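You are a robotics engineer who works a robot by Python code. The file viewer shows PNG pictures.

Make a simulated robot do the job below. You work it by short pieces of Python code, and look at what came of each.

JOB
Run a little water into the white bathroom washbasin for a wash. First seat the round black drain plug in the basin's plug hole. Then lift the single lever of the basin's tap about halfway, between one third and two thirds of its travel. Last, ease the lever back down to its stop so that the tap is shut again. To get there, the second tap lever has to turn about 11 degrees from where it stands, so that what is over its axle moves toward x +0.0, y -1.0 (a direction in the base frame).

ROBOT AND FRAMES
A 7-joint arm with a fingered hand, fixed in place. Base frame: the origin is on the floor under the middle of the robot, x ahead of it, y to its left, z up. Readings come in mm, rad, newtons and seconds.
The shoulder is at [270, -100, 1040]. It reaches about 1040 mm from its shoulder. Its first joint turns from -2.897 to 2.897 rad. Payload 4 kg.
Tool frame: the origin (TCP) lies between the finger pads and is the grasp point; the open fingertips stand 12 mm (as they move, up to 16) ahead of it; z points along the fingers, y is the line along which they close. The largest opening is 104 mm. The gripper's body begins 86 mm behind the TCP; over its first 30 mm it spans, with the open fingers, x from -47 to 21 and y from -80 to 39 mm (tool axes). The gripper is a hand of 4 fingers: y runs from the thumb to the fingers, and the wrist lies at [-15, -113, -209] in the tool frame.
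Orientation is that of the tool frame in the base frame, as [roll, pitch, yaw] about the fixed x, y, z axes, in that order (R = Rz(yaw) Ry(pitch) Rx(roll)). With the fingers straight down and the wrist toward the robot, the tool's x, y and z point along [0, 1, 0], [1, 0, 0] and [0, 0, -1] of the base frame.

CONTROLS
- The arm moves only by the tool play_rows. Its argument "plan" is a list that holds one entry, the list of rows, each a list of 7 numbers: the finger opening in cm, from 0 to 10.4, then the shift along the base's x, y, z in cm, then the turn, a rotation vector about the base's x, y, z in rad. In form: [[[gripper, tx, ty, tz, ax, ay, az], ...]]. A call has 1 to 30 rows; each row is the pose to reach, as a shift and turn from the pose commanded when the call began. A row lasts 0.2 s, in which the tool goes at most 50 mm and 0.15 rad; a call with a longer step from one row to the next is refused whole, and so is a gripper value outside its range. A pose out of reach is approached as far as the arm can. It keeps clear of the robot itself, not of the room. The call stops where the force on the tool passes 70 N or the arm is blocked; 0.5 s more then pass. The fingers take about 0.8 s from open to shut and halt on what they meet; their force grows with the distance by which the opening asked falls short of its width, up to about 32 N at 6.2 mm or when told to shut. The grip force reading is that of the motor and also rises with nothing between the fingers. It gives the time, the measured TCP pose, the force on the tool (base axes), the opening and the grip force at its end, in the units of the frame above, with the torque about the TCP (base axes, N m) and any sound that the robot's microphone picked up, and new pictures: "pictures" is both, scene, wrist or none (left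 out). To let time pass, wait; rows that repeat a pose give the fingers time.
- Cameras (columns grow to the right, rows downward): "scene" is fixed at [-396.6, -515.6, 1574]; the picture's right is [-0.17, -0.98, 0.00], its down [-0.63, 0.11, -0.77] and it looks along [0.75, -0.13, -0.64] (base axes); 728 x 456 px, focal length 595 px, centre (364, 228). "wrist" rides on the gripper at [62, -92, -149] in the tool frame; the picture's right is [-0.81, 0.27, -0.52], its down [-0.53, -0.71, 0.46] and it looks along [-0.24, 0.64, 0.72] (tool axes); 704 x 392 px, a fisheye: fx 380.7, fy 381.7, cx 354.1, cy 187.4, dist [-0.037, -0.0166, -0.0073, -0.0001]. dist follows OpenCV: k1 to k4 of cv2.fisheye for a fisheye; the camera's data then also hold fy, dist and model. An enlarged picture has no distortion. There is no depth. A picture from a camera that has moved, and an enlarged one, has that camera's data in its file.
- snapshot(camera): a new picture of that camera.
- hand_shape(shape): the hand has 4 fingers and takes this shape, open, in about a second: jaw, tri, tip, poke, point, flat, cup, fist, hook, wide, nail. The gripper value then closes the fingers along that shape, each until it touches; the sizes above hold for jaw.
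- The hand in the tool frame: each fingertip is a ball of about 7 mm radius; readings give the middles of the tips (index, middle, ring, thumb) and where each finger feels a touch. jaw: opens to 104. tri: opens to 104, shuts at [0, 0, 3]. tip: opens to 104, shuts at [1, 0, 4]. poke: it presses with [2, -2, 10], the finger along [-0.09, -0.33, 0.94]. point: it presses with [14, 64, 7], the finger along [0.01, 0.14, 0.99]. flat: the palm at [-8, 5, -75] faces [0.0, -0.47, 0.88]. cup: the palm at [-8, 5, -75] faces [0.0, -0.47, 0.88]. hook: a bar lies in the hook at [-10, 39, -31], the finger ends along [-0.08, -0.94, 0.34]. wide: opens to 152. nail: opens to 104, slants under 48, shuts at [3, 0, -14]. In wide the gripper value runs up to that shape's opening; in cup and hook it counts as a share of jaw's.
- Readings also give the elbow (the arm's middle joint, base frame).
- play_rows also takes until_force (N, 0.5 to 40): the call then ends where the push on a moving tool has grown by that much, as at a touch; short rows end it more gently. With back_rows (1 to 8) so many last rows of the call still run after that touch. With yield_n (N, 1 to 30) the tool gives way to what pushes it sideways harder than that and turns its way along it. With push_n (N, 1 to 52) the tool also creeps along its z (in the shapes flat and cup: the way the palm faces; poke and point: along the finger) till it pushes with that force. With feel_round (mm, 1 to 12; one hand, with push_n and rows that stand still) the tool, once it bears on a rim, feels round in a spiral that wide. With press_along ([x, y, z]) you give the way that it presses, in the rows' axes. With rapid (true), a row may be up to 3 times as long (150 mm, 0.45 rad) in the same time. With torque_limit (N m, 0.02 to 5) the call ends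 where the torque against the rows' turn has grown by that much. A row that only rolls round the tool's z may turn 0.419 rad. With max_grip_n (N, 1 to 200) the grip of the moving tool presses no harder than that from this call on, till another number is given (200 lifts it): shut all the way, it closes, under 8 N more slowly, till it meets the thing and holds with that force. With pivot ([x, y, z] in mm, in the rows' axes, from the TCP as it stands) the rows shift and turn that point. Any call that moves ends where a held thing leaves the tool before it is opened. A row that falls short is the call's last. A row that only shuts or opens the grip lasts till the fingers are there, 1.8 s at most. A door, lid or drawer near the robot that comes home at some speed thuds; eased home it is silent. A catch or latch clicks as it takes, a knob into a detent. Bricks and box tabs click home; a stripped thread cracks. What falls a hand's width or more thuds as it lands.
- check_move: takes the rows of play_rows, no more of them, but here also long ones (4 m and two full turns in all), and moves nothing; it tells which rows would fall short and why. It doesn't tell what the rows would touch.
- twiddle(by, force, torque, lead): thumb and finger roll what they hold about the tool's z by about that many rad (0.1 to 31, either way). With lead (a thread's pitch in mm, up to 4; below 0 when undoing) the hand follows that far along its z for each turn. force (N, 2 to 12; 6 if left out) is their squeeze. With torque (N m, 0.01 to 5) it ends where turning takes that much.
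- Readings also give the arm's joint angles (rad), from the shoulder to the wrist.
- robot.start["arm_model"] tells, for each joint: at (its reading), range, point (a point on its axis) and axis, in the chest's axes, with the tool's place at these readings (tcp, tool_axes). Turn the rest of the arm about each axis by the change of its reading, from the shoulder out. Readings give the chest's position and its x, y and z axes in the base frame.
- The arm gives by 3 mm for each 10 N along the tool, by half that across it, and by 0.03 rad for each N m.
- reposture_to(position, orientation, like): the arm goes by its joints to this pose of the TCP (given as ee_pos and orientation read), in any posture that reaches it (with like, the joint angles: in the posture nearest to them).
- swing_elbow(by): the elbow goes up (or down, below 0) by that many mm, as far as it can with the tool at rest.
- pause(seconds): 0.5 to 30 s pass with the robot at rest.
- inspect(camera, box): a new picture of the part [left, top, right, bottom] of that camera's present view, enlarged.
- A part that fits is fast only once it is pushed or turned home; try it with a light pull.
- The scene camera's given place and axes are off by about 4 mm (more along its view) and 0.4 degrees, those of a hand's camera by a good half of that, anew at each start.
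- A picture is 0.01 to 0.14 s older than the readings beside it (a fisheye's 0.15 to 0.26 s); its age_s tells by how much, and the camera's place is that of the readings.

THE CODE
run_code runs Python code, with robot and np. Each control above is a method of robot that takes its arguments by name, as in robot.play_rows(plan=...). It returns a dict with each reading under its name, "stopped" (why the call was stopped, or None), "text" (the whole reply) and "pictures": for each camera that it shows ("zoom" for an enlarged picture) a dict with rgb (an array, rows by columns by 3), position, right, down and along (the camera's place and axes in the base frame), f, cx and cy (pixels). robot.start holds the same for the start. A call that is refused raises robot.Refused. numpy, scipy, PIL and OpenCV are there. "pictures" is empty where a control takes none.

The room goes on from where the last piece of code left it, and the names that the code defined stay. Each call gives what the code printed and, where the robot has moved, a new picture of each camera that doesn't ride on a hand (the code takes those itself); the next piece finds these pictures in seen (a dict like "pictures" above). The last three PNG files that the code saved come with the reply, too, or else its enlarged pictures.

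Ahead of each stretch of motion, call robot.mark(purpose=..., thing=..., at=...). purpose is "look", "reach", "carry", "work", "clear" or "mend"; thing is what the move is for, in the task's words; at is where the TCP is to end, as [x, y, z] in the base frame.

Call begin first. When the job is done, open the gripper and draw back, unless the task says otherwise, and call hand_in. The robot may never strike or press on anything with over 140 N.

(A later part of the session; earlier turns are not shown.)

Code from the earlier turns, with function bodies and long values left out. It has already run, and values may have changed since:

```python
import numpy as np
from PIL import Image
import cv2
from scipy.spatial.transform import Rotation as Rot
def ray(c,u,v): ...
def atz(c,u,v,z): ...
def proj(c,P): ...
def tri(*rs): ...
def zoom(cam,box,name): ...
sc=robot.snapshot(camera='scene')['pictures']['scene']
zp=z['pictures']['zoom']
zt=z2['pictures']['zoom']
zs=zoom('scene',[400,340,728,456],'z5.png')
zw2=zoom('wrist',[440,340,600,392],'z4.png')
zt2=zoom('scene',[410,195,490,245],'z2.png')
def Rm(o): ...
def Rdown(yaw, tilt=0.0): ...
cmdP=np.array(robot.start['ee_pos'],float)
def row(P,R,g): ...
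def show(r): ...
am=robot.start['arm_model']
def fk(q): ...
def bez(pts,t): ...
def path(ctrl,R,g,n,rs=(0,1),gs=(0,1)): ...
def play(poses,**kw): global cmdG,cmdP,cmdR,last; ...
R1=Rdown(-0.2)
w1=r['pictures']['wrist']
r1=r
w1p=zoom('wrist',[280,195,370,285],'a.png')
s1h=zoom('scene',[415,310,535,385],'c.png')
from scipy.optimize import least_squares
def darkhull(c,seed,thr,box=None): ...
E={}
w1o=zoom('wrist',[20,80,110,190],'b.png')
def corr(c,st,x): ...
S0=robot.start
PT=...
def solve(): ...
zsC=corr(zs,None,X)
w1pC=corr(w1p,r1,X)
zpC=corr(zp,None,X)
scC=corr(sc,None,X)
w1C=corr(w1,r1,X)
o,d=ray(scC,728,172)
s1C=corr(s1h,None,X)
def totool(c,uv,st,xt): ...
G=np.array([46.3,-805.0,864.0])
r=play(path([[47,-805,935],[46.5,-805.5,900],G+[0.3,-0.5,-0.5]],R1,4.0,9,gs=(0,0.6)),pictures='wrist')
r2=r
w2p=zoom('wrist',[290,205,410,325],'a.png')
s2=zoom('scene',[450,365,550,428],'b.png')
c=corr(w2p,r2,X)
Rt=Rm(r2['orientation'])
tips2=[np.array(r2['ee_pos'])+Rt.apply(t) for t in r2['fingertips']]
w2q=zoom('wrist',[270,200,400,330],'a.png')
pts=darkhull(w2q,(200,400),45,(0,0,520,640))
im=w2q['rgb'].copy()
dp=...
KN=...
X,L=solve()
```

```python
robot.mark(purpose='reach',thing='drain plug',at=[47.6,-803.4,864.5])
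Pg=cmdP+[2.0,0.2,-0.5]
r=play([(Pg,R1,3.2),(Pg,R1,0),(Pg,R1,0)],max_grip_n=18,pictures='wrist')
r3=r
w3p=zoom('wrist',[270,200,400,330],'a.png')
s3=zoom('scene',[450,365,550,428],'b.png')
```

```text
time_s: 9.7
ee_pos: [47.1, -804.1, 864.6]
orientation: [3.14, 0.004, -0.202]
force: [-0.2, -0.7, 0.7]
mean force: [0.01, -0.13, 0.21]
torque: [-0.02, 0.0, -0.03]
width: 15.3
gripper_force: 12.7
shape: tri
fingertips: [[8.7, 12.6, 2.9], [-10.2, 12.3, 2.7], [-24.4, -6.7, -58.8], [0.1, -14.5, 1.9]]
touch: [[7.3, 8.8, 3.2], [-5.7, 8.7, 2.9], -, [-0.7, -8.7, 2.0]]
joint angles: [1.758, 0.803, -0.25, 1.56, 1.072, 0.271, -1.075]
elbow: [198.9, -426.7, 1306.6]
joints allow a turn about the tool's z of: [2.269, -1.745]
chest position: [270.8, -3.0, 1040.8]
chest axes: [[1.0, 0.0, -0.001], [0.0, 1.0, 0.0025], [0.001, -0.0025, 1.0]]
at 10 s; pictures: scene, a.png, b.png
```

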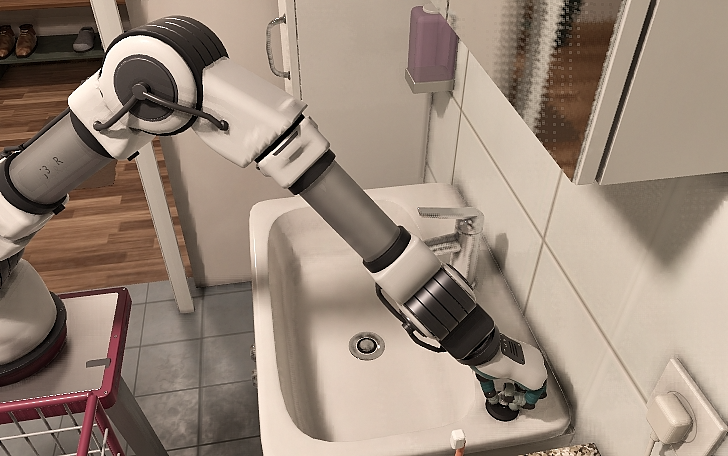

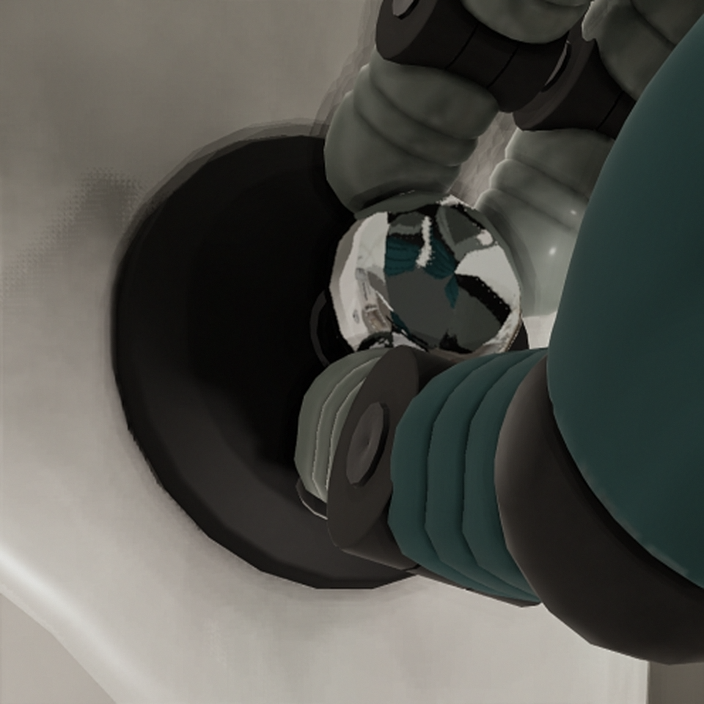

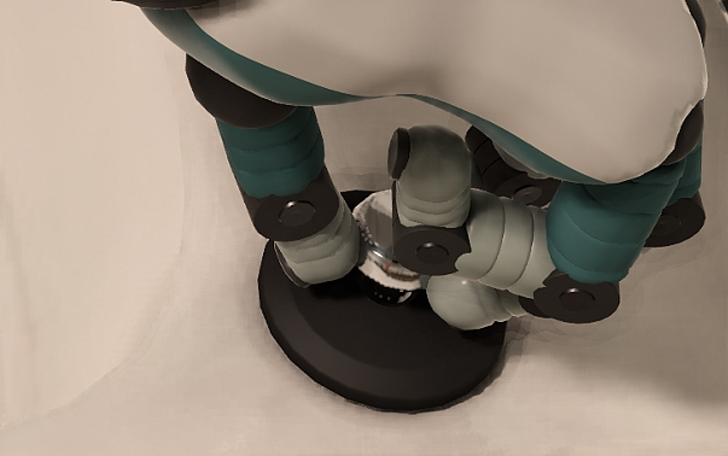

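```python
R0=Rdown(0.0)
Pp=np.array([299.5,-656.5,757.])
ps=path([[47,-804,950],[60,-690,930],[170,-600,880],[290,-635,810],Pp],R0,0,16,rs=(0.1,0.9))
for p in ps: print(p[0].round(0))
robot.mark(purpose='carry',thing='drain plug',at=Pp.tolist())
r=play(ps,pictures='wrist');r4=r;w4=r['pictures']['wrist']
w4p=zoom('wrist',[230,190,400,360],'a.png')
s4=zoom('scene',[316,300,416,375],'b.png')
```

```text
[  49. -804.  878.]
[  49. -798.  892.]
[  52. -786.  905.]
[  59. -769.  913.]
[  69. -746.  916.]
[  86. -721.  913.]
[ 108. -696.  905.]
[ 135. -674.  891.]
[ 166. -656.  874.]
[ 198. -644.  855.]
[ 228. -639.  835.]
[ 254. -639.  815.]
[ 274. -642.  796.]
[ 288. -647.  780.]
[ 296. -652.  767.]
[ 300. -656.  757.]
time_s: 13.8
ee_pos: [297.9, -655.3, 756.8]
orientation: [3.137, 0.006, -0.002]
force: [-0.6, -0.3, 0.2]
torque: [0.01, -0.01, -0.01]
width: 14.8
gripper_force: 13.0
shape: tri
fingertips: [[9.3, 12.7, 4.4], [-8.7, 12.2, 3.0], [-25.3, -4.1, -65.7], [0.6, -15.2, 2.4]]
touch: [[7.0, 9.1, 3.2], [-5.9, 9.0, 2.2], -, [-2.2, -10.1, 2.1]]
joint angles: [2.21, 0.974, 0.822, 2.173, 0.749, -0.703, -1.114]
elbow: [72.5, -408.7, 1255.5]
joints allow a turn about the tool's z of: [5.934, -4.014]
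chest position: [270.8, -2.7, 1040.8]
chest axes: [[1.0, 0.0001, -0.0011], [-0.0001, 1.0, 0.0022], [0.0011, -0.0022, 1.0]]
at 14 s; pictures: scene, a.png, b.png
```

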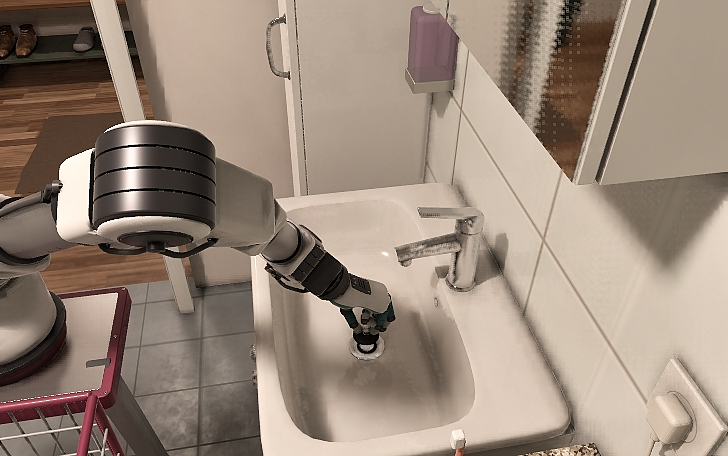

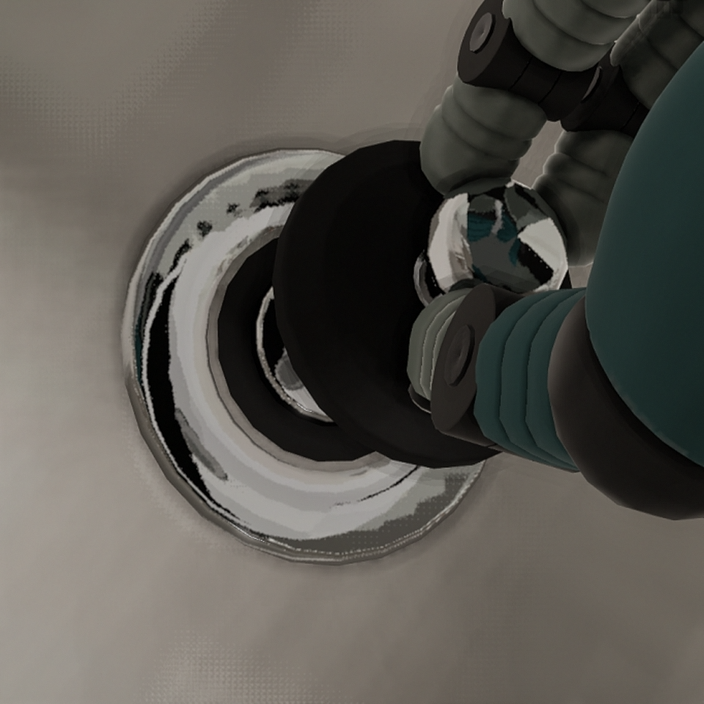

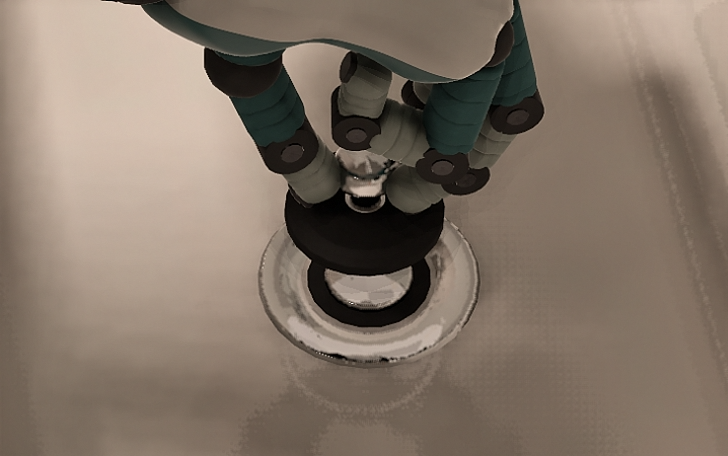

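```python
def circ3(obs,x0,rfix=None,tilt=True):
    def res(x):
        n=np.array([x[4],x[5],1.]);n/=np.linalg.norm(n);out=[]
        for c,p in obs:
            for u,v in p:
                o,d=ray(c,u,v);P=o+d*((x[:3]-o)@n)/(d@n);out.append(np.linalg.norm(P-x[:3])-x[3])
        if rfix: out.append((x[3]-rfix)*5)
        if not tilt: out+= [x[4]*1e3,x[5]*1e3]
        return np.array(out)
    s=least_squares(res,np.array(list(x0)+[0,0.]));return s.x.round(3),res(s.x).std().round(2)
cw=corr(w4p,r4,X);cs=corr(s4,None,X)
discW=[(420,142),(390,141),(360,149),(330,166),(303,192),(285,225),(274,265),(273,300),(282,345),(305,389),(335,425),(372,451),(410,464),(450,468),(480,463)]
discS=[(287,195),(285,215),(291,237),(305,255),(325,267),(345,273),(368,275),(392,272),(415,262),(432,248),(442,230),(444,208)]
ringW=[(272,240),(245,260),(226,293),(218,330),(221,365),(236,401),(260,431),(292,452),(330,461),(360,459)]
ringS=[(311,263),(307,280),(313,300),(330,316),(350,324),(370,327),(392,324),(415,311),(428,293),(431,275),(426,260)]
outW=[(335,153),(300,148),(260,152),(215,172),(175,203),(145,250),(127,300),(123,350),(135,410),(165,470),(205,518),(260,552),(320,563),(380,555),(435,527),(470,490)]
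outS=[(283,227),(266,249),(259,278),(264,308),(285,339),(320,360),(365,367),(410,361),(450,341),(473,310),(480,280),(472,250),(450,222)]
print('disc both',circ3([(cw,discW),(cs,discS)],[298,-656,735,24.5]))
print('disc wrist',circ3([(cw,discW)],[298,-656,735,24.5],24.5))
print('disc scene',circ3([(cs,discS)],[298,-656,735,24.5],24.5))
print('ring',circ3([(cw,ringW),(cs,ringS)],[298,-656,700,18],tilt=False))
print('outer',circ3([(cw,outW),(cs,outS)],[298,-656,700,34],tilt=False))
print('knob',tri(ray(cw,498,250),ray(cs,365,165)),'stem',tri(ray(cw,452,278),ray(cs,365,199)))
print('before: disc', circ3([(corr(w3p,r3,X),darkhull(w3p,(200,400),40,(0,0,325,700)))],[47,-804,842,24.5],24.5))
Rt=Rm(r4['orientation']);tips4=[np.array(r4['ee_pos'])+Rt.apply(t) for t in r4['fingertips']]
for t in tips4: print(t.round(1),proj(cw,t).round(0),proj(cs,t).round(0))
s4b=zoom('scene',[340,318,395,365],'b.png')
w4b=zoom('wrist',[290,215,380,305],'a.png')
```

```text
disc both (array([ 3.00313e+02, -6.55623e+02,  7.34095e+02,  2.38370e+01,
       -1.55000e-01,  6.00000e-03]), np.float64(0.58))
disc wrist (array([ 2.97680e+02, -6.59087e+02,  7.30842e+02,  2.45000e+01,
        5.80000e-02,  3.80000e-02]), np.float64(0.07))
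disc scene (array([ 3.13828e+02, -6.57618e+02,  7.14656e+02,  2.45000e+01,
        9.00000e-03, -1.70000e-02]), np.float64(0.11))
ring (array([ 300.52 , -657.594,  700.24 ,   18.63 ,   -0.   ,   -0.   ]), np.float64(0.88))
outer (array([ 300.563, -657.739,  700.09 ,   33.618,   -0.   ,    0.   ]), np.float64(0.93))
knob (array([ 299.57983473, -655.91382513,  754.3109723 ]), [1.1055417672395196, 1.1055417672394865]) stem (array([ 298.93298442, -656.28851043,  740.07057262]), [1.625766450284632, 1.6257664502845366])
before: disc (array([ 1.040680e+02, -7.173450e+02,  1.019701e+03,  2.450000e+01,
       -2.110000e-01, -1.317000e+00]), np.float64(0.0))
[ 307.1 -668.   752.4] [470. 163.] [403. 142.]
[ 289.2 -667.5  753.9] [578. 226.] [413. 185.]
[ 273.  -650.8  822.6] [1044.  218.] [368.  75.]
[ 298.5 -640.1  754.3] [468. 367.] [316. 173.]
at 14 s; pictures: b.png, a.png
```

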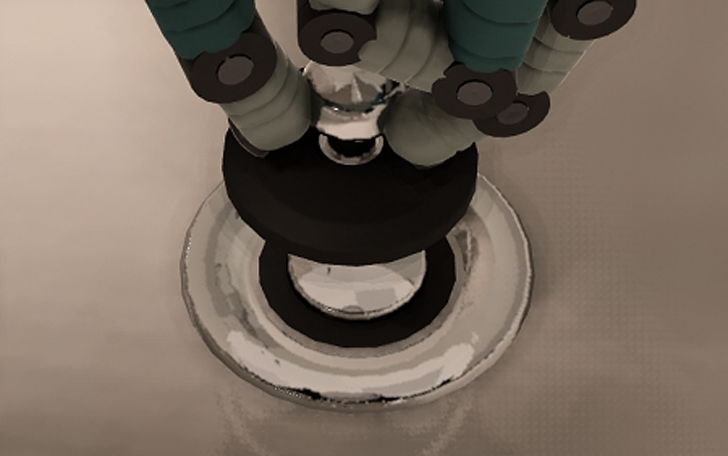

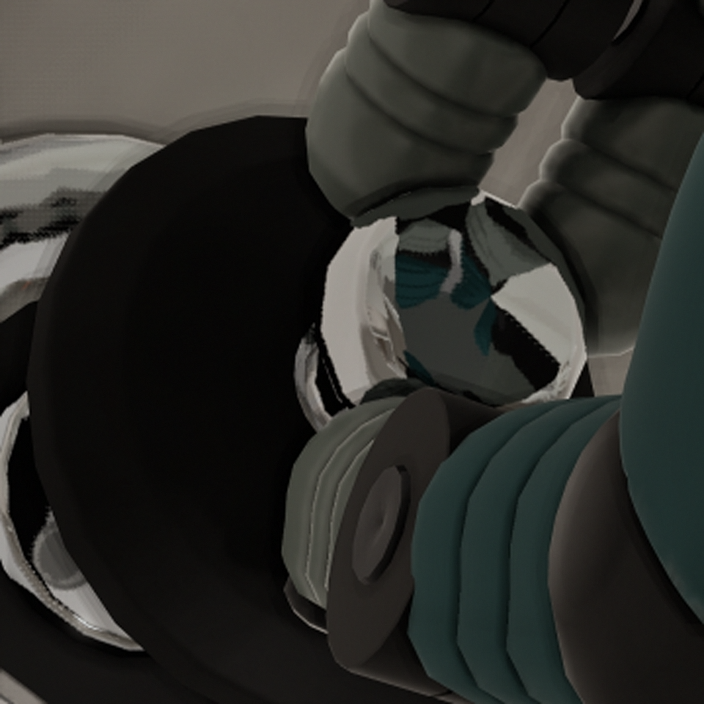

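```python
def cres(c,p,C,R,n):
    n=np.array(n,float);n/=np.linalg.norm(n);out=[]
    for u,v in p:
        o,d=ray(c,u,v);P=o+d*((C-o)@n)/(d@n);out.append(np.linalg.norm(P-C)-R)
    return out
def res(x):
    c2=dict(cs);c2['position']=cs['position']+x[0:3]
    out=list(x[0:3]/3*0.3)
    for c,a,b,d in((cw,discW,ringW,outW),(c2,discS,ringS,outS)):
        out+=cres(c,a,x[3:6],x[6],[x[7],x[8],1])+cres(c,b,x[9:12],x[12],[0,0,1])+cres(c,d,np.r_[x[9:11],x[13]],x[14],[0,0,1])
    return np.array(out)
s=least_squares(res,np.array([0,0,0,298,-656,734,24.3,0,0,300,-657,700,18,700,34.]))
np.set_printoptions(suppress=True)
print(s.x.round(3),res(s.x).std());print((np.sqrt(np.diag(np.linalg.inv(s.jac.T@s.jac)))*0.2).round(2))
c2=dict(cs);c2['position']=cs['position']+s.x[0:3]
print('knob',tri(ray(cw,498,250),ray(c2,365,165)),'stem',tri(ray(cw,452,278),ray(c2,365,199)))
```

```text
[   0.92    -2.101    0.821  299.297 -656.876  734.3     24.012    0.014
    0.002  300.827 -658.622  701.624   18.878  700.983   33.605] 0.1688225023737946
[1.52 0.2  1.36 0.21 0.3  0.57 0.09 0.01 0.01 0.18 0.29 0.67 0.07 0.65
 0.09]
knob (array([ 299.97041499, -656.9426793 ,  754.82226859]), [0.10755667085869239, 0.10755667085869862]) stem (array([ 299.32831764, -657.29903073,  740.62252161]), [0.4128458633500657, 0.4128458633499103])
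at 14 s; pictures: none, as the robot has not moved
```

```python
robot.mark(purpose='carry',thing='drain plug',at=[299.4,-657,728])
b=cmdP+[1.3,-1.6,0]
ps=[(b+[0,0,-d],R0,0) for d in (5,10,15,19,22,25,27,29,31,33,35,37)]
r=play(ps,until_force=5,pictures='wrist');r5=r
w5p=zoom('wrist',[230,190,400,360],'a.png')
s5=zoom('scene',[330,315,405,370],'b.png')
```

```text
time_s: 17.0
ee_pos: [299.7, -655.4, 724.8]
orientation: [3.136, 0.006, -0.002]
force: [-0.4, -0.1, 0.6]
torque: [-0.02, 0.03, -0.03]
width: 14.7
gripper_force: 17.1
shape: tri
fingertips: [[9.9, 11.7, 3.1], [-8.7, 12.2, 3.0], [-25.3, -4.1, -65.7], [0.6, -15.2, 2.4]]
touch: [[7.4, 8.5, 3.2], [-6.3, 7.7, 3.0], -, [0.4, -9.8, 2.1]]
joint angles: [2.204, 1.061, 0.808, 2.152, 0.681, -0.752, -1.098]
elbow: [64.1, -426.3, 1225.2]
joints allow a turn about the tool's z of: [5.934, -4.014]
chest position: [270.8, -2.7, 1040.8]
chest axes: [[1.0, 0.0, -0.001], [0.0, 1.0, 0.0022], [0.001, -0.0022, 1.0]]
stopped in row 12: the force on the tool changed by as much as was asked; the commanded pose now lies on the row's line, as far along as the tool got
at 17 s; pictures: scene, a.png, b.png
```

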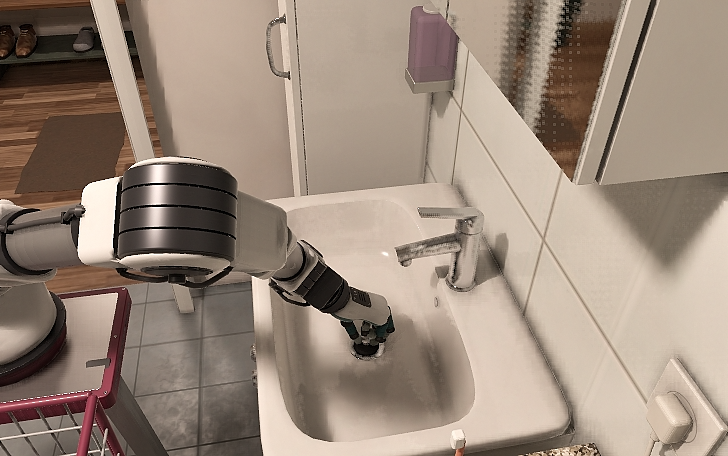

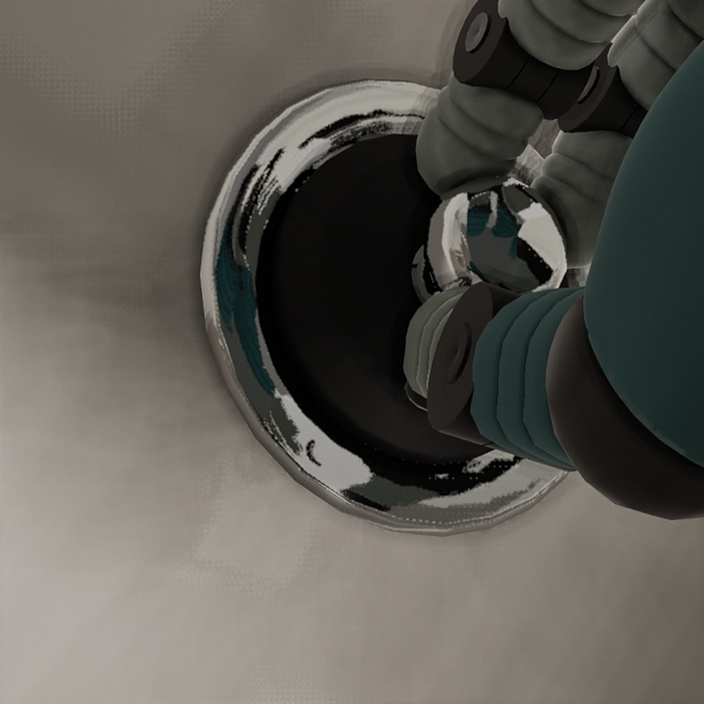

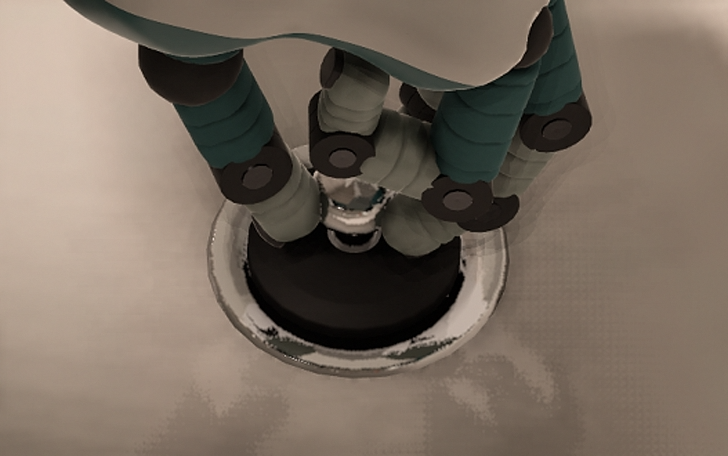

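```python
cmdR=R0
robot.mark(purpose='work',thing='drain plug',at=[299.7,-655.8,723])
r=play([(cmdP,cmdR,0)]*6,push_n=10,pictures='wrist');r6=r
w6p=zoom('wrist',[230,190,400,360],'a.png')
s6=zoom('scene',[330,315,405,370],'b.png')
```

```text
time_s: 18.3
ee_pos: [299.1, -656.4, 723.8]
orientation: [3.136, 0.006, -0.002]
force: [0.5, 1.2, 9.1]
mean force: [0.03, 0.68, 7.65]
torque: [-0.04, 0.01, 0.0]
width: 14.2
gripper_force: 18.4
shape: tri
fingertips: [[9.3, 12.2, 2.6], [-10.3, 11.8, 3.1], [-25.3, -4.1, -65.7], [0.6, -15.2, 2.4]]
touch: [[6.9, 8.2, 3.3], [-6.9, 8.5, 2.4], -, [-1.5, -8.8, 1.4]]
joint angles: [2.201, 1.063, 0.806, 2.15, 0.677, -0.75, -1.096]
elbow: [64.8, -428.3, 1221.9]
joints allow a turn about the tool's z of: [5.934, -4.014]
chest position: [270.7, -2.2, 1040.9]
chest axes: [[1.0, 0.0, -0.001], [0.0, 1.0, 0.0018], [0.001, -0.0018, 1.0]]
at 18 s; pictures: scene, a.png, b.png
```

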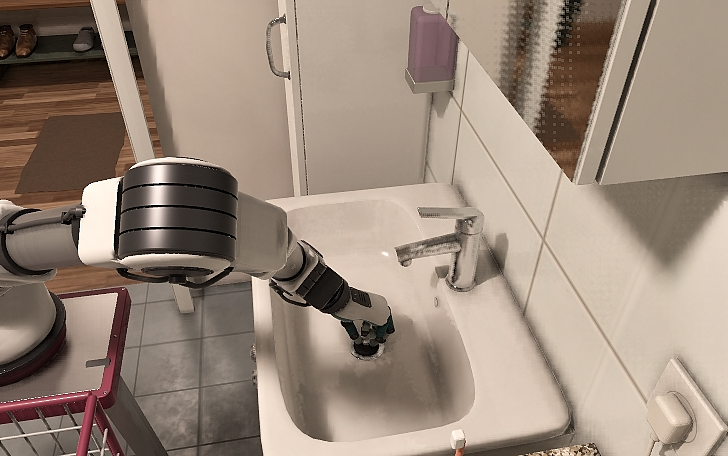

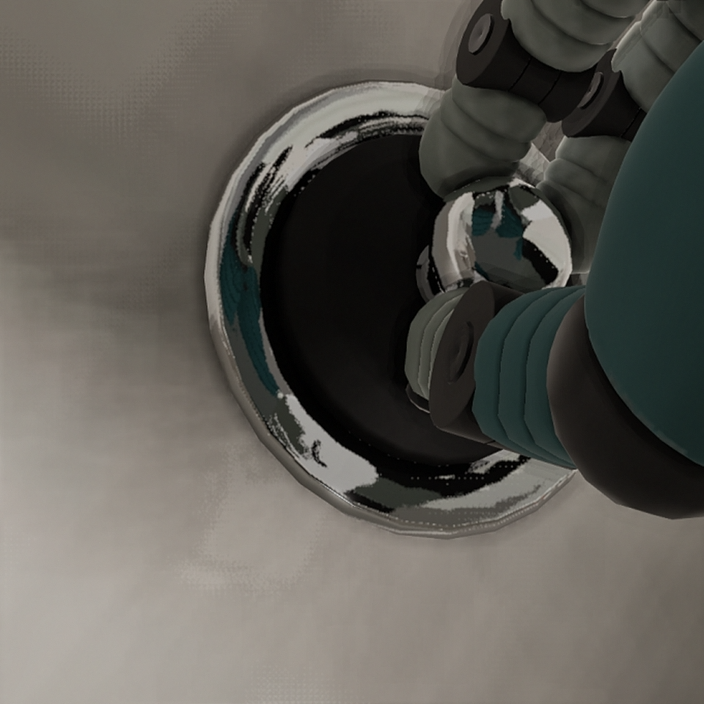

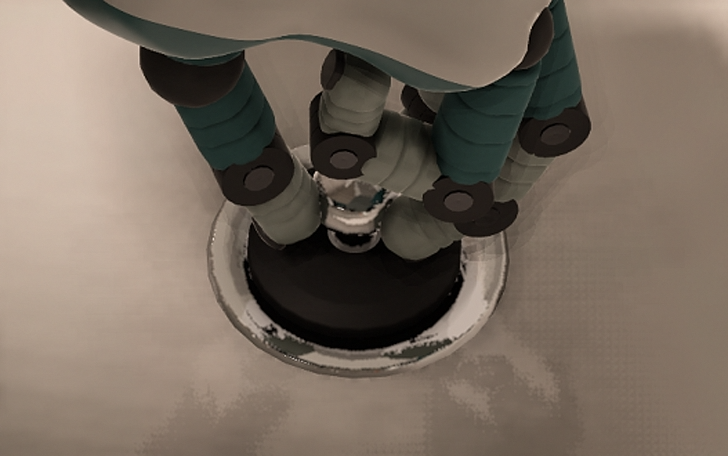

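```python
def atx(c,u,v,x):
    o,d=ray(c,u,v);return o+d*(x-o[0])/d[0]
zt2C=corr(zt2,None,X);ztC=corr(zt,None,X)
print('far edge',[atx(zt2C,*p,311.5).round(1) for p in[(72,114),(300,115),(598,119)]])
print('near top',[atx(zt2C,*p,292.2).round(1) for p in[(102,187),(300,188),(560,189),(620,187)]])
print('near bottom',[atx(zt2C,*p,292.2).round(1) for p in[(105,207),(200,211),(300,215),(430,220)]])
print('cap seam',circ3([(zt2C,[(412,285),(425,312),(455,337),(500,352),(545,356),(600,348),(640,333),(660,315)]),(corr(zw2,S0,X),[(385,445),(388,470),(398,497),(412,522),(425,535)])],[302,-826,965,22],tilt=False))
print('spout',atx(ztC,137,240,306),atx(ztC,380,180,306),atx(ztC,182,315,300))
def ik(P,R,q0):
    def f(q):
        p,Rq,_=fk(q);return np.r_[(p-P),300*(Rot.from_matrix(Rq)*R.inv()).as_rotvec(),(q-q0)*1.0]
    rg=np.array(am['range']);s=least_squares(f,np.clip(q0,rg[:,0]+1e-3,rg[:,1]-1e-3),bounds=(rg[:,0],rg[:,1]));return s.x,np.linalg.norm(f(s.x)[:6])
for yaw,tilt in((0,65),(0,55),(0.3,65),(0.5,70)):
    RL=Rdown(yaw,np.radians(tilt));PL=np.array([302,-749,1001.])-RL.apply([0,0,40])
    ps=path([[299,-656,800],[299,-620,900],PL+[0,55,10],PL],RL,4.0,16,rs=(0.25,1))
    print(yaw,tilt,PL.round(0),robot.check_move(plan=[[row(*p) for p in ps]])['text'])
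    q=np.array(r6['joint angles'])
    mx=[]
    for p in ps: q,e=ik(p[0],p[1],q);mx.append(q)
    print(q.round(2),round(e,1),fk(q)[2][3].round(0),np.abs(mx).max(0).round(2))
```

```text
far edge [array([ 311.5, -738.4, 1005.3]), array([ 311.5, -779.4,  999.4]), array([ 311.5, -834.4,  990.9])]
near top [array([ 292.2, -738.8, 1004.4]), array([ 292.2, -773.9,  999.2]), array([ 292.2, -820.9,  992.3]), array([ 292.2, -831.9,  991.2])]
near bottom [array([ 292.2, -739.6, 1000. ]), array([ 292.2, -756.5,  996.7]), array([ 292.2, -774.4,  993.2]), array([ 292.2, -798. ,  988.7])]
cap seam (array([ 301.299, -822.354,  965.453,   22.8  ,    0.   ,    0.   ]), np.float64(0.46))
spout [ 306.         -703.62202942  931.08647359] [ 306.         -800.88968538  947.25319036] [ 300.         -722.11592755  893.08268806]
0 65 [ 302. -713. 1018.] every row is in reach
fingertips at the last pose, as now bent (base frame): [[312.0, -721.0, 1024.0], [293.0, -720.0, 1023.0], [277.0, -652.0, 1039.0], [303.0, -708.0, 1000.0]]
[ 2.38  0.96  1.03  2.37 -0.18 -1.55 -0.76] 0.0 [  33. -373. 1265.] [2.48 1.04 1.16 2.47 0.83 1.55 1.15]
0 55 [ 302. -716. 1024.] every row is in reach
fingertips at the last pose, as now bent (base frame): [[312.0, -726.0, 1028.0], [293.0, -725.0, 1027.0], [277.0, -660.0, 1055.0], [303.0, -709.0, 1007.0]]
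[ 2.43  0.86  1.12  2.36  0.03 -1.33 -0.76] 0.0 [  40. -343. 1302.] [2.51 1.04 1.2  2.43 0.84 1.33 1.15]
0.3 65 [ 291. -714. 1018.] every row is in reach
fingertips at the last pose, as now bent (base frame): [[303.0, -719.0, 1024.0], [285.0, -725.0, 1023.0], [250.0, -664.0, 1039.0], [291.0, -710.0, 1000.0]]
[ 2.7   1.23  1.25  2.31 -0.55 -1.04 -0.85] 0.0 [ -78. -307. 1170.] [2.72 1.23 1.29 2.44 0.83 1.04 1.15]
0.5 70 [ 284. -716. 1015.] every row is in reach
fingertips at the last pose, as now bent (base frame): [[296.0, -718.0, 1021.0], [279.0, -727.0, 1020.0], [232.0, -673.0, 1030.0], [283.0, -713.0, 996.0]]
[ 2.83  1.59  1.42  2.2  -0.86 -0.6  -0.86] 0.0 [-122. -266. 1026.] [2.84 1.59 1.42 2.42 0.86 0.8  1.15]
at 18 s; pictures: scene
```

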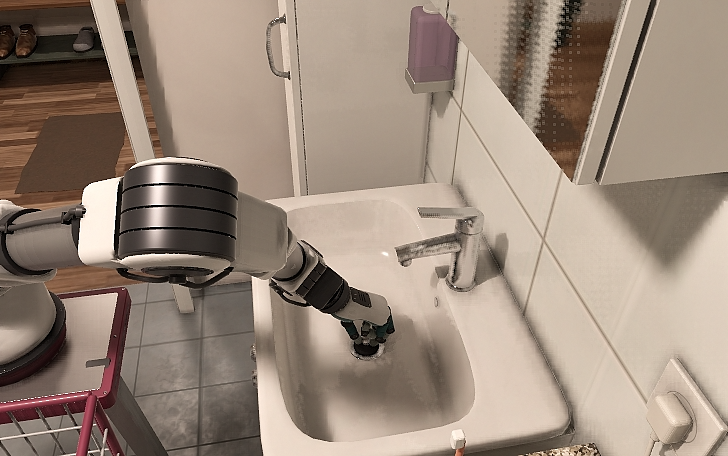

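```python
HS=[((9,27,4),7),((-9,27,4),7),((9,42,-9),10),((-9,42,-9),10),((9,52,-36),12),((-9,52,-36),12),((5,25,-78),18),((-27,28,-40),11),((0,-28,3),7),((0,-35,-18),10),((0,-45,-55),17),((0,-50,-100),28),((-12,0,-100),38),((-15,-50,-140),45),((-15,-113,-209),60)]
OB=[(np.array([301,-712,920])*(1-t)+np.array([301,-800,937])*t,14) for t in np.linspace(0,1,12)]+[(np.array([301,-722,898]),11),(np.array([301,-705,920]),12)]
def clear(ps):
    return [round(min(np.linalg.norm(P+R.apply(h)-o)-rh-ro for h,rh in HS for o,ro in OB)) for P,R,g in ps]
cmdR=R0;cmdG=4.0
RL=Rdown(0,np.radians(72));PL=np.array([302,-712,1007.])
ps=path([[299,-656,785],[299,-590,830],[300,-630,960],[302,-670,1012],PL],RL,3.2,17,rs=(0.3,0.97),gs=(0.5,1))
print([p[0].round(0).tolist() for p in ps]);print(clear(ps))
print(robot.check_move(plan=[[row(*p) for p in ps]])['text'])
q=np.array(r6['joint angles']);mx=[]
for p in ps: q,e=ik(p[0],p[1],q);mx.append(q)
print(q.round(2),round(e,1),fk(q)[2][3].round(0),np.abs(mx).max(0).round(2))
print([(p[0]+p[1].apply([-15,-113,-209])).round(0).tolist() for p in ps])
```

```text
[[299.0, -656.0, 734.0], [299.0, -653.0, 747.0], [299.0, -648.0, 763.0], [299.0, -643.0, 781.0], [299.0, -637.0, 802.0], [299.0, -632.0, 826.0], [299.0, -629.0, 852.0], [300.0, -630.0, 880.0], [300.0, -634.0, 908.0], [300.0, -641.0, 935.0], [301.0, -651.0, 958.0], [301.0, -662.0, 977.0], [301.0, -674.0, 991.0], [302.0, -685.0, 1000.0], [302.0, -696.0, 1005.0], [302.0, -705.0, 1007.0], [302.0, -712.0, 1007.0]]
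[44, 38, 32, 25, 22, 24, 16, 15, 19, 29, 43, 50, 46, 43, 42, 40, 39]
every row is in reach
fingertips at the last pose, as now bent (base frame): [[312.0, -719.0, 1014.0], [293.0, -718.0, 1013.0], [278.0, -648.0, 1020.0], [303.0, -710.0, 988.0]]
[ 2.33  1.04  0.94  2.34 -0.34 -1.7  -0.77] 0.0 [  34. -397. 1232.] [2.46 1.04 1.12 2.51 0.84 1.71 1.13]
[[284.0, -543.0, 943.0], [284.0, -540.0, 956.0], [284.0, -535.0, 972.0], [284.0, -530.0, 990.0], [284.0, -524.0, 1011.0], [284.0, -511.0, 1030.0], [284.0, -482.0, 1039.0], [285.0, -459.0, 1045.0], [285.0, -442.0, 1048.0], [285.0, -432.0, 1047.0], [286.0, -428.0, 1042.0], [286.0, -431.0, 1032.0], [286.0, -438.0, 1018.0], [287.0, -448.0, 1002.0], [287.0, -459.0, 984.0], [287.0, -471.0, 966.0], [287.0, -478.0, 964.0]]
at 18 s; pictures: scene
```

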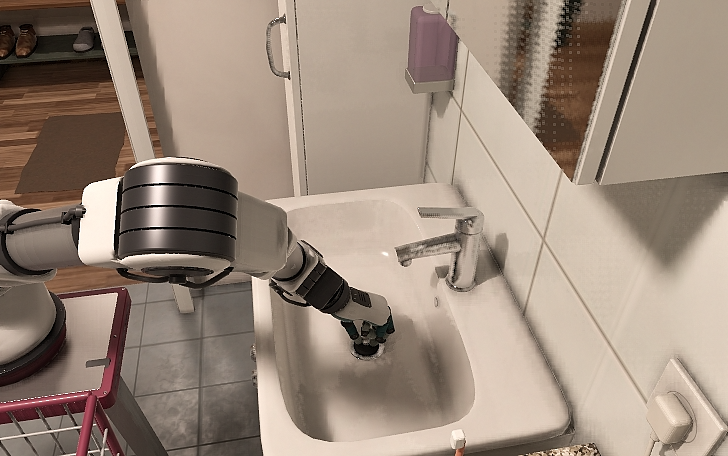

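```python
p0=cmdP.copy()
robot.mark(purpose='clear',thing='drain plug',at=(p0+[0,0,3]).tolist())
cmdG=0
r=play([(p0+[0,0,2],R0,3.8)])
cmdP=np.array(r['ee_pos']);cmdG=3.8
ps=path([[299,-656,785],[282,-583,830],[272,-625,960],[301,-670,1012],PL],RL,3.2,18,rs=(0.3,0.97),gs=(0.5,1))
print(clear(ps))
robot.mark(purpose='reach',thing='tap lever',at=PL.tolist())
r=play(ps,pictures='wrist');r7=r;w7=r['pictures']['wrist']
Image.fromarray(w7['rgb']).save('w.png')
s7=zoom('scene',[380,185,490,255],'b.png')
s7d=zoom('scene',[330,318,405,372],'c.png')
```

```text
time_s: 19.0
ee_pos: [298.6, -656.1, 721.4]
orientation: [3.137, 0.006, -0.002]
force: [0.2, -0.3, -0.4]
torque: [0.0, 0.02, 0.01]
width: 19.8
gripper_force: 0.0
shape: tri
fingertips: [[9.4, 16.1, 2.8], [-10.8, 14.8, 2.3], [-25.3, -4.1, -65.7], [0.3, -18.3, 3.9]]
joint angles: [2.201, 1.066, 0.803, 2.15, 0.675, -0.752, -1.094]
elbow: [70.2, -429.0, 1222.0]
joints allow a turn about the tool's z of: [5.934, -4.014]
chest position: [270.8, -2.8, 1040.8]
chest axes: [[1.0, 0.0, -0.0011], [0.0, 1.0, 0.0023], [0.0011, -0.0023, 1.0]]
[46, 40, 35, 29, 26, 26, 24, 15, 20, 27, 35, 49, 50, 46, 44, 42, 40, 39]
time_s: 23.2
ee_pos: [303.4, -712.9, 1007.1]
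orientation: [1.885, 0.006, -0.004]
force: [-0.2, -0.7, 0.0]
torque: [0.0, 0.03, -0.01]
width: 34.1
gripper_force: 0.0
shape: tri
fingertips: [[8.0, 23.3, 4.1], [-9.2, 23.4, 3.4], [-25.1, -7.7, -55.1], [0.7, -23.4, 2.4]]
joint angles: [2.334, 1.045, 0.951, 2.351, -0.339, -1.702, -0.784]
elbow: [31.8, -396.5, 1235.4]
joints allow a turn about the tool's z of: [1.047, -6.283]
chest position: [270.8, -2.6, 1040.8]
chest axes: [[1.0, 0.0, -0.001], [0.0, 1.0, 0.0021], [0.001, -0.0021, 1.0]]
at 23 s; pictures: scene, w.png, b.png, c.png
```

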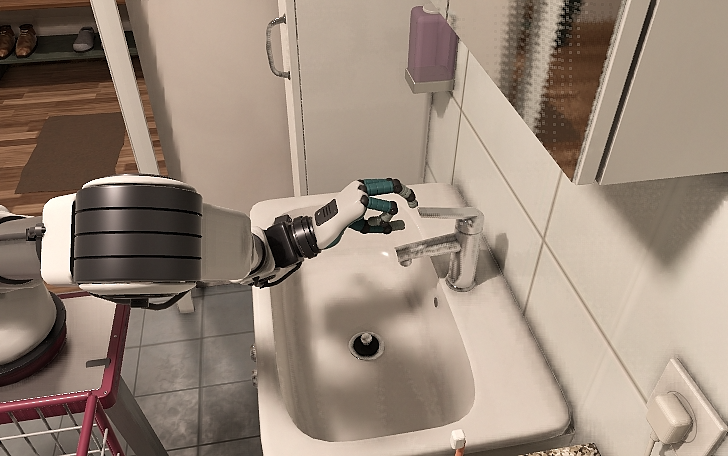

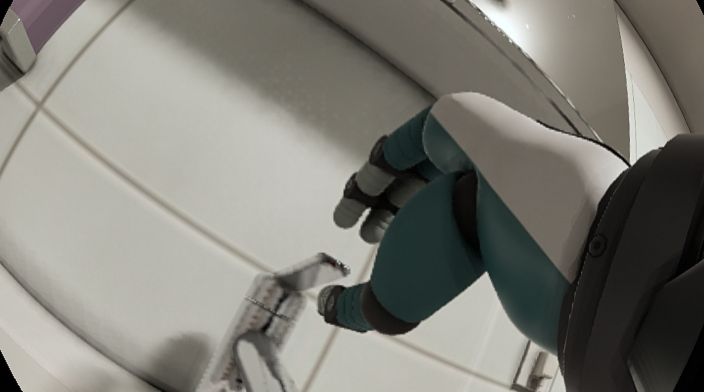

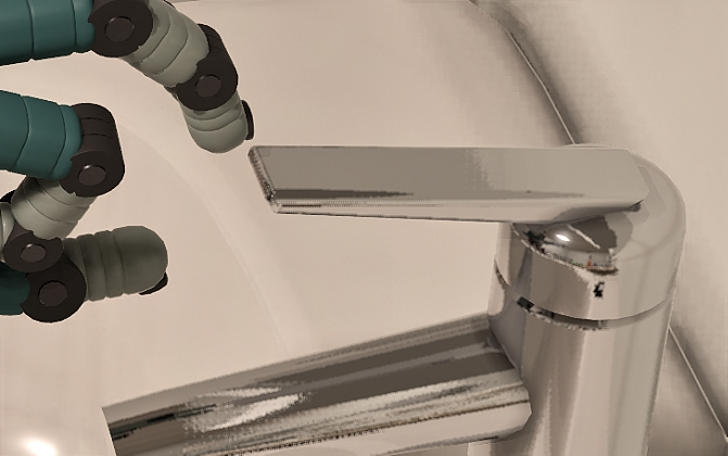

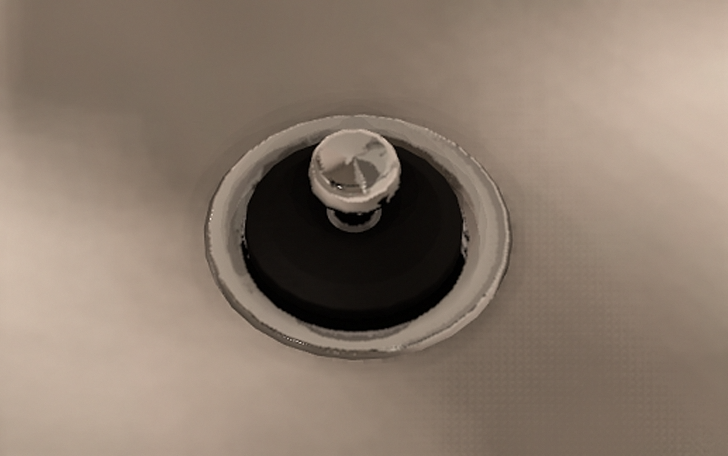

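```python
w7p=zoom('wrist',[270,195,390,315],'a.png')
cw=corr(w7p,r7,X);cs=corr(s7,None,X)
Rt=Rm(r7['orientation']);tips7=[np.array(r7['ee_pos'])+Rt.apply(t) for t in r7['fingertips']]
for t in tips7: print(t.round(1),proj(cw,t).round(0),proj(cs,t).round(0))
for n in('levA','levB'): print(n,proj(cw,L[n]).round(0),proj(cs,L[n]).round(0))
```

```text
[ 311.5 -724.  1027.9] [459. 109.] [199.  77.]
[ 294.3 -723.3 1028.4] [607. 198.] [214. 120.]
[ 278.6 -658.  1017. ] [1152.  359.] [-51. 232.]
[ 304.  -708.   984.1] [375. 586.] [132. 249.]
levA [296. 331.] [253. 148.]
levB [456. 430.] [273. 198.]
at 23 s; pictures: a.png
```

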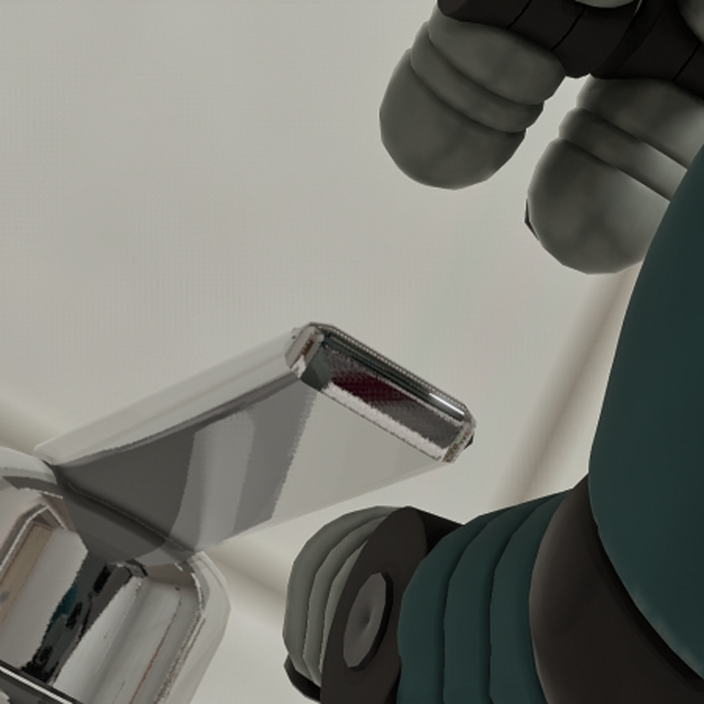

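```python
A,ea=tri(ray(cw,313,324),ray(cs,253,147));B,eb=tri(ray(cw,474,417),ray(cs,273,195))
print(A.round(1),ea,B.round(1),eb)
A2,ea=tri(ray(cw,313+9,324-7),ray(cs,253-3.5,147-6));B2,eb=tri(ray(cw,474+9,417-7),ray(cs,273-3.5,195-6))
print(A2.round(1),ea,B2.round(1),eb)
Bb,e=tri(ray(cw,450,462),ray(cs,277,212));print(Bb.round(1),e)
# reference of the shut lever, for measuring its angle later
ref=zoom('scene',[405,180,495,240],'a.png');refC=corr(ref,None,X)
print({k:v for k,v in ref.items() if k!='rgb'})
```

```text
[ 310.4 -738.1 1006.2] [0.11247294647934829, 0.11247294647936504] [ 291.2 -738.1 1006.5] [0.08413689177701814, 0.08413689177687993]
[ 310.4 -737.3 1007.4] [0.3886234568086582, 0.38862345680850874] [ 291.3 -737.2 1007.7] [0.39314138251178704, 0.39314138251156777]
[ 290.9 -739.3 1001.6] [0.20618586985378154, 0.20618586985362325]
{'position': array([-396.6, -515.6, 1574. ]), 'right': array([-0.175 , -0.9846,  0.    ]), 'down': array([-0.6324,  0.1124, -0.7664]), 'along': array([ 0.7546, -0.1341, -0.6423]), 'f': 4518.6, 'cx': -289.6, 'cy': 364.8, 'age_s': 0.05}
at 23 s; pictures: a.png
```

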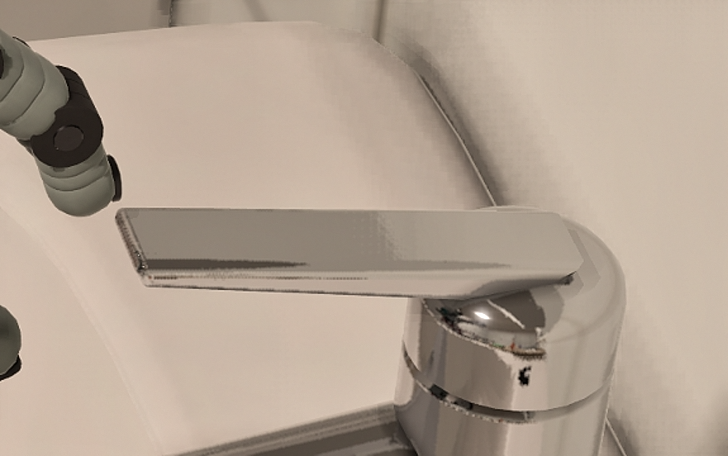

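```python
tgt=np.array([300.8,-745.8,1004.1])
Pc=cmdP+(tgt-np.array(r7['ee_pos']))
robot.mark(purpose='reach',thing='tap lever',at=tgt.tolist())
r=play(path([Pc+[0,10,1],Pc],RL,2.0,5),pictures='none')
if not r['stopped'] and np.linalg.norm(r['force'])<3:
    Pc=cmdP+np.clip(tgt-np.array(r['ee_pos']),-1.5,1.5)
    r=play([(Pc,RL,0),(Pc,RL,0),(Pc,RL,0)],max_grip_n=14,pictures='wrist')
r8=r
w8p=zoom('wrist',[270,195,390,315],'a.png')
s8=zoom('scene',[405,180,495,240],'b.png')
```

```text
time_s: 24.7
ee_pos: [299.8, -745.3, 1005.2]
orientation: [1.886, 0.006, -0.004]
force: [0.5, 0.3, -0.9]
torque: [0.0, 0.01, -0.02]
width: 18.3
gripper_force: 0.1
shape: tri
fingertips: [[8.3, 14.7, 3.3], [-8.6, 14.1, 3.0], [-25.1, -6.6, -57.6], [1.1, -10.4, 0.6]]
touch: [-, -, -, [1.6, -1.9, -0.4]]
joint angles: [2.32, 1.065, 0.948, 2.258, -0.34, -1.63, -0.766]
elbow: [32.1, -402.4, 1225.5]
joints allow a turn about the tool's z of: [1.222, -6.283]
chest position: [270.8, -2.7, 1040.8]
chest axes: [[1.0, 0.0, -0.001], [0.0, 1.0, 0.0022], [0.001, -0.0022, 1.0]]
time_s: 25.8
ee_pos: [301.6, -746.9, 1004.2]
orientation: [1.885, 0.005, -0.003]
force: [0.3, -1.2, 2.6]
mean force: [-0.28, -1.08, 2.52]
torque: [-0.04, 0.0, -0.03]
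width: 6.5
gripper_force: 14.3
shape: tri
fingertips: [[9.5, 9.2, 3.1], [-8.7, 9.6, 3.7], [-25.1, -7.0, -58.4], [2.1, -9.0, 1.5]]
touch: [[9.2, 3.6, 5.2], [-8.8, 4.3, 4.5], -, [0.4, -3.6, 1.0]]
joint angles: [2.314, 1.066, 0.948, 2.253, -0.339, -1.632, -0.768]
elbow: [35.2, -400.9, 1223.5]
joints allow a turn about the tool's z of: [1.222, -6.283]
chest position: [270.7, -2.6, 1040.9]
chest axes: [[1.0, 0.0, -0.001], [0.0, 1.0, 0.0021], [0.001, -0.0021, 1.0]]
at 26 s; pictures: scene, a.png, b.png
```

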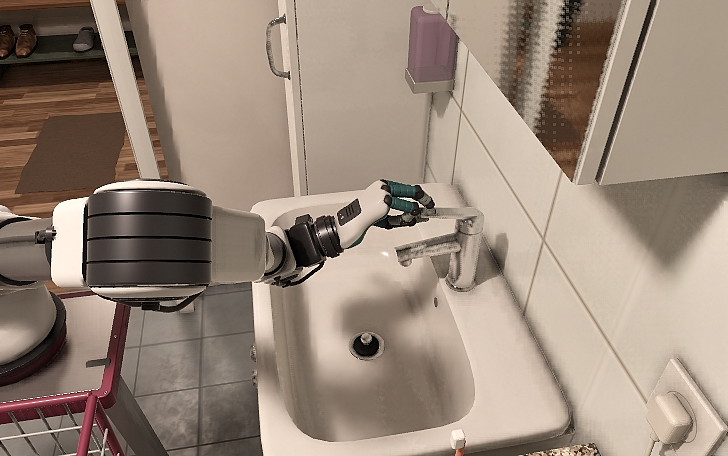

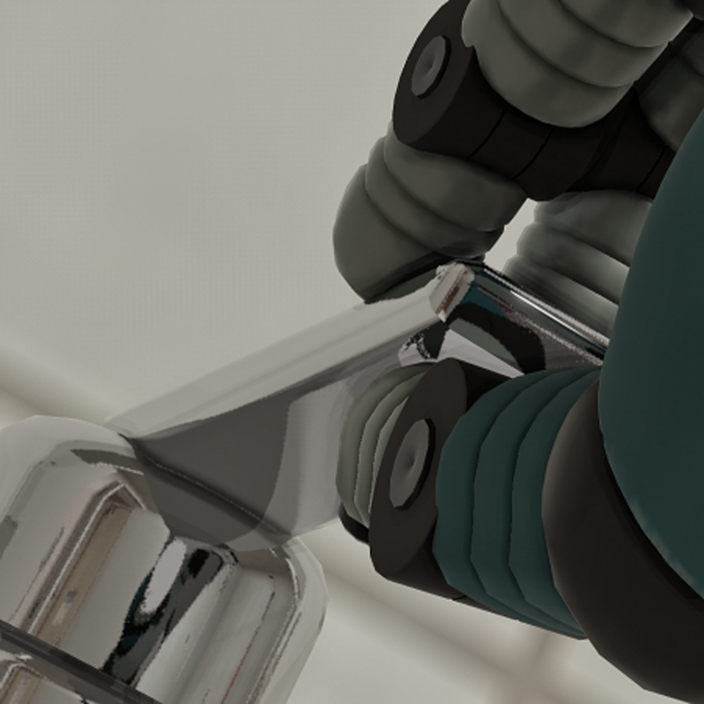

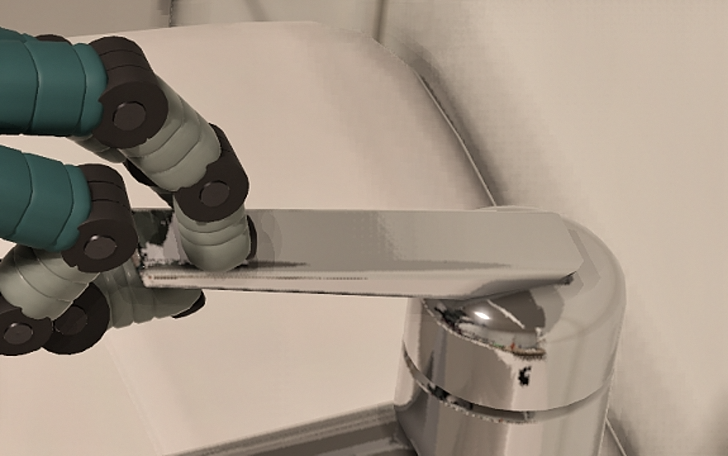

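```python
PIV=np.array([301,-823,972.])
Ps,Rs=cmdP.copy(),cmdR
def arc(deg):
    Q=Rot.from_rotvec([np.radians(deg),0,0]);return (PIV+Q.apply(Ps-PIV),Q*Rs,0)
ps=[arc(d) for d in (1.2,3.4,6,8.6,10.6,11.8)]
robot.mark(purpose='work',thing='tap lever',at=ps[-1][0].round(1).tolist())
r=play(ps,pictures='scene');r9=r
s9=zoom('scene',[405,180,495,240],'b.png')
s9w=zoom('scene',[320,180,500,380],'c.png')
im=s9['rgb'].copy()
edge=[np.array([292.2,-738.8,1004.4]),np.array([292.2,-820.9,992.3])]
for d,col in((0,(0,0,255)),(7.3,(255,0,0)),(11,(0,255,0)),(14.7,(255,0,0))):
    Q=Rot.from_rotvec([np.radians(d),0,0]);pp=[tuple(proj(refC,PIV+Q.apply(e-PIV)).round().astype(int).tolist()) for e in edge]
    cv2.line(im,pp[0],pp[1],col,1)
Image.fromarray(im).save('a.png')
```

```text
time_s: 27.4
ee_pos: [301.0, -754.2, 1018.8]
orientation: [2.085, -0.002, -0.005]
force: [-0.4, 1.7, 0.1]
torque: [-0.04, 0.0, -0.03]
width: 5.1
gripper_force: 13.9
shape: tri
fingertips: [[9.6, 7.1, 4.1], [-8.2, 6.7, 2.9], [-25.3, -4.5, -65.7], [0.7, -10.9, 2.3]]
touch: [[9.1, 1.6, 4.8], [-8.8, 2.7, 4.4], -, [0.5, -6.4, 0.6]]
joint angles: [2.374, 0.941, 1.058, 2.264, -0.087, -1.389, -0.759]
elbow: [38.9, -370.6, 1275.3]
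joints allow a turn about the tool's z of: [4.189, -5.934]
chest position: [270.7, -2.5, 1040.8]
chest axes: [[1.0, 0.0, -0.001], [0.0, 1.0, 0.002], [0.001, -0.002, 1.0]]
at 30 s; pictures: scene, b.png, c.png, a.png
```

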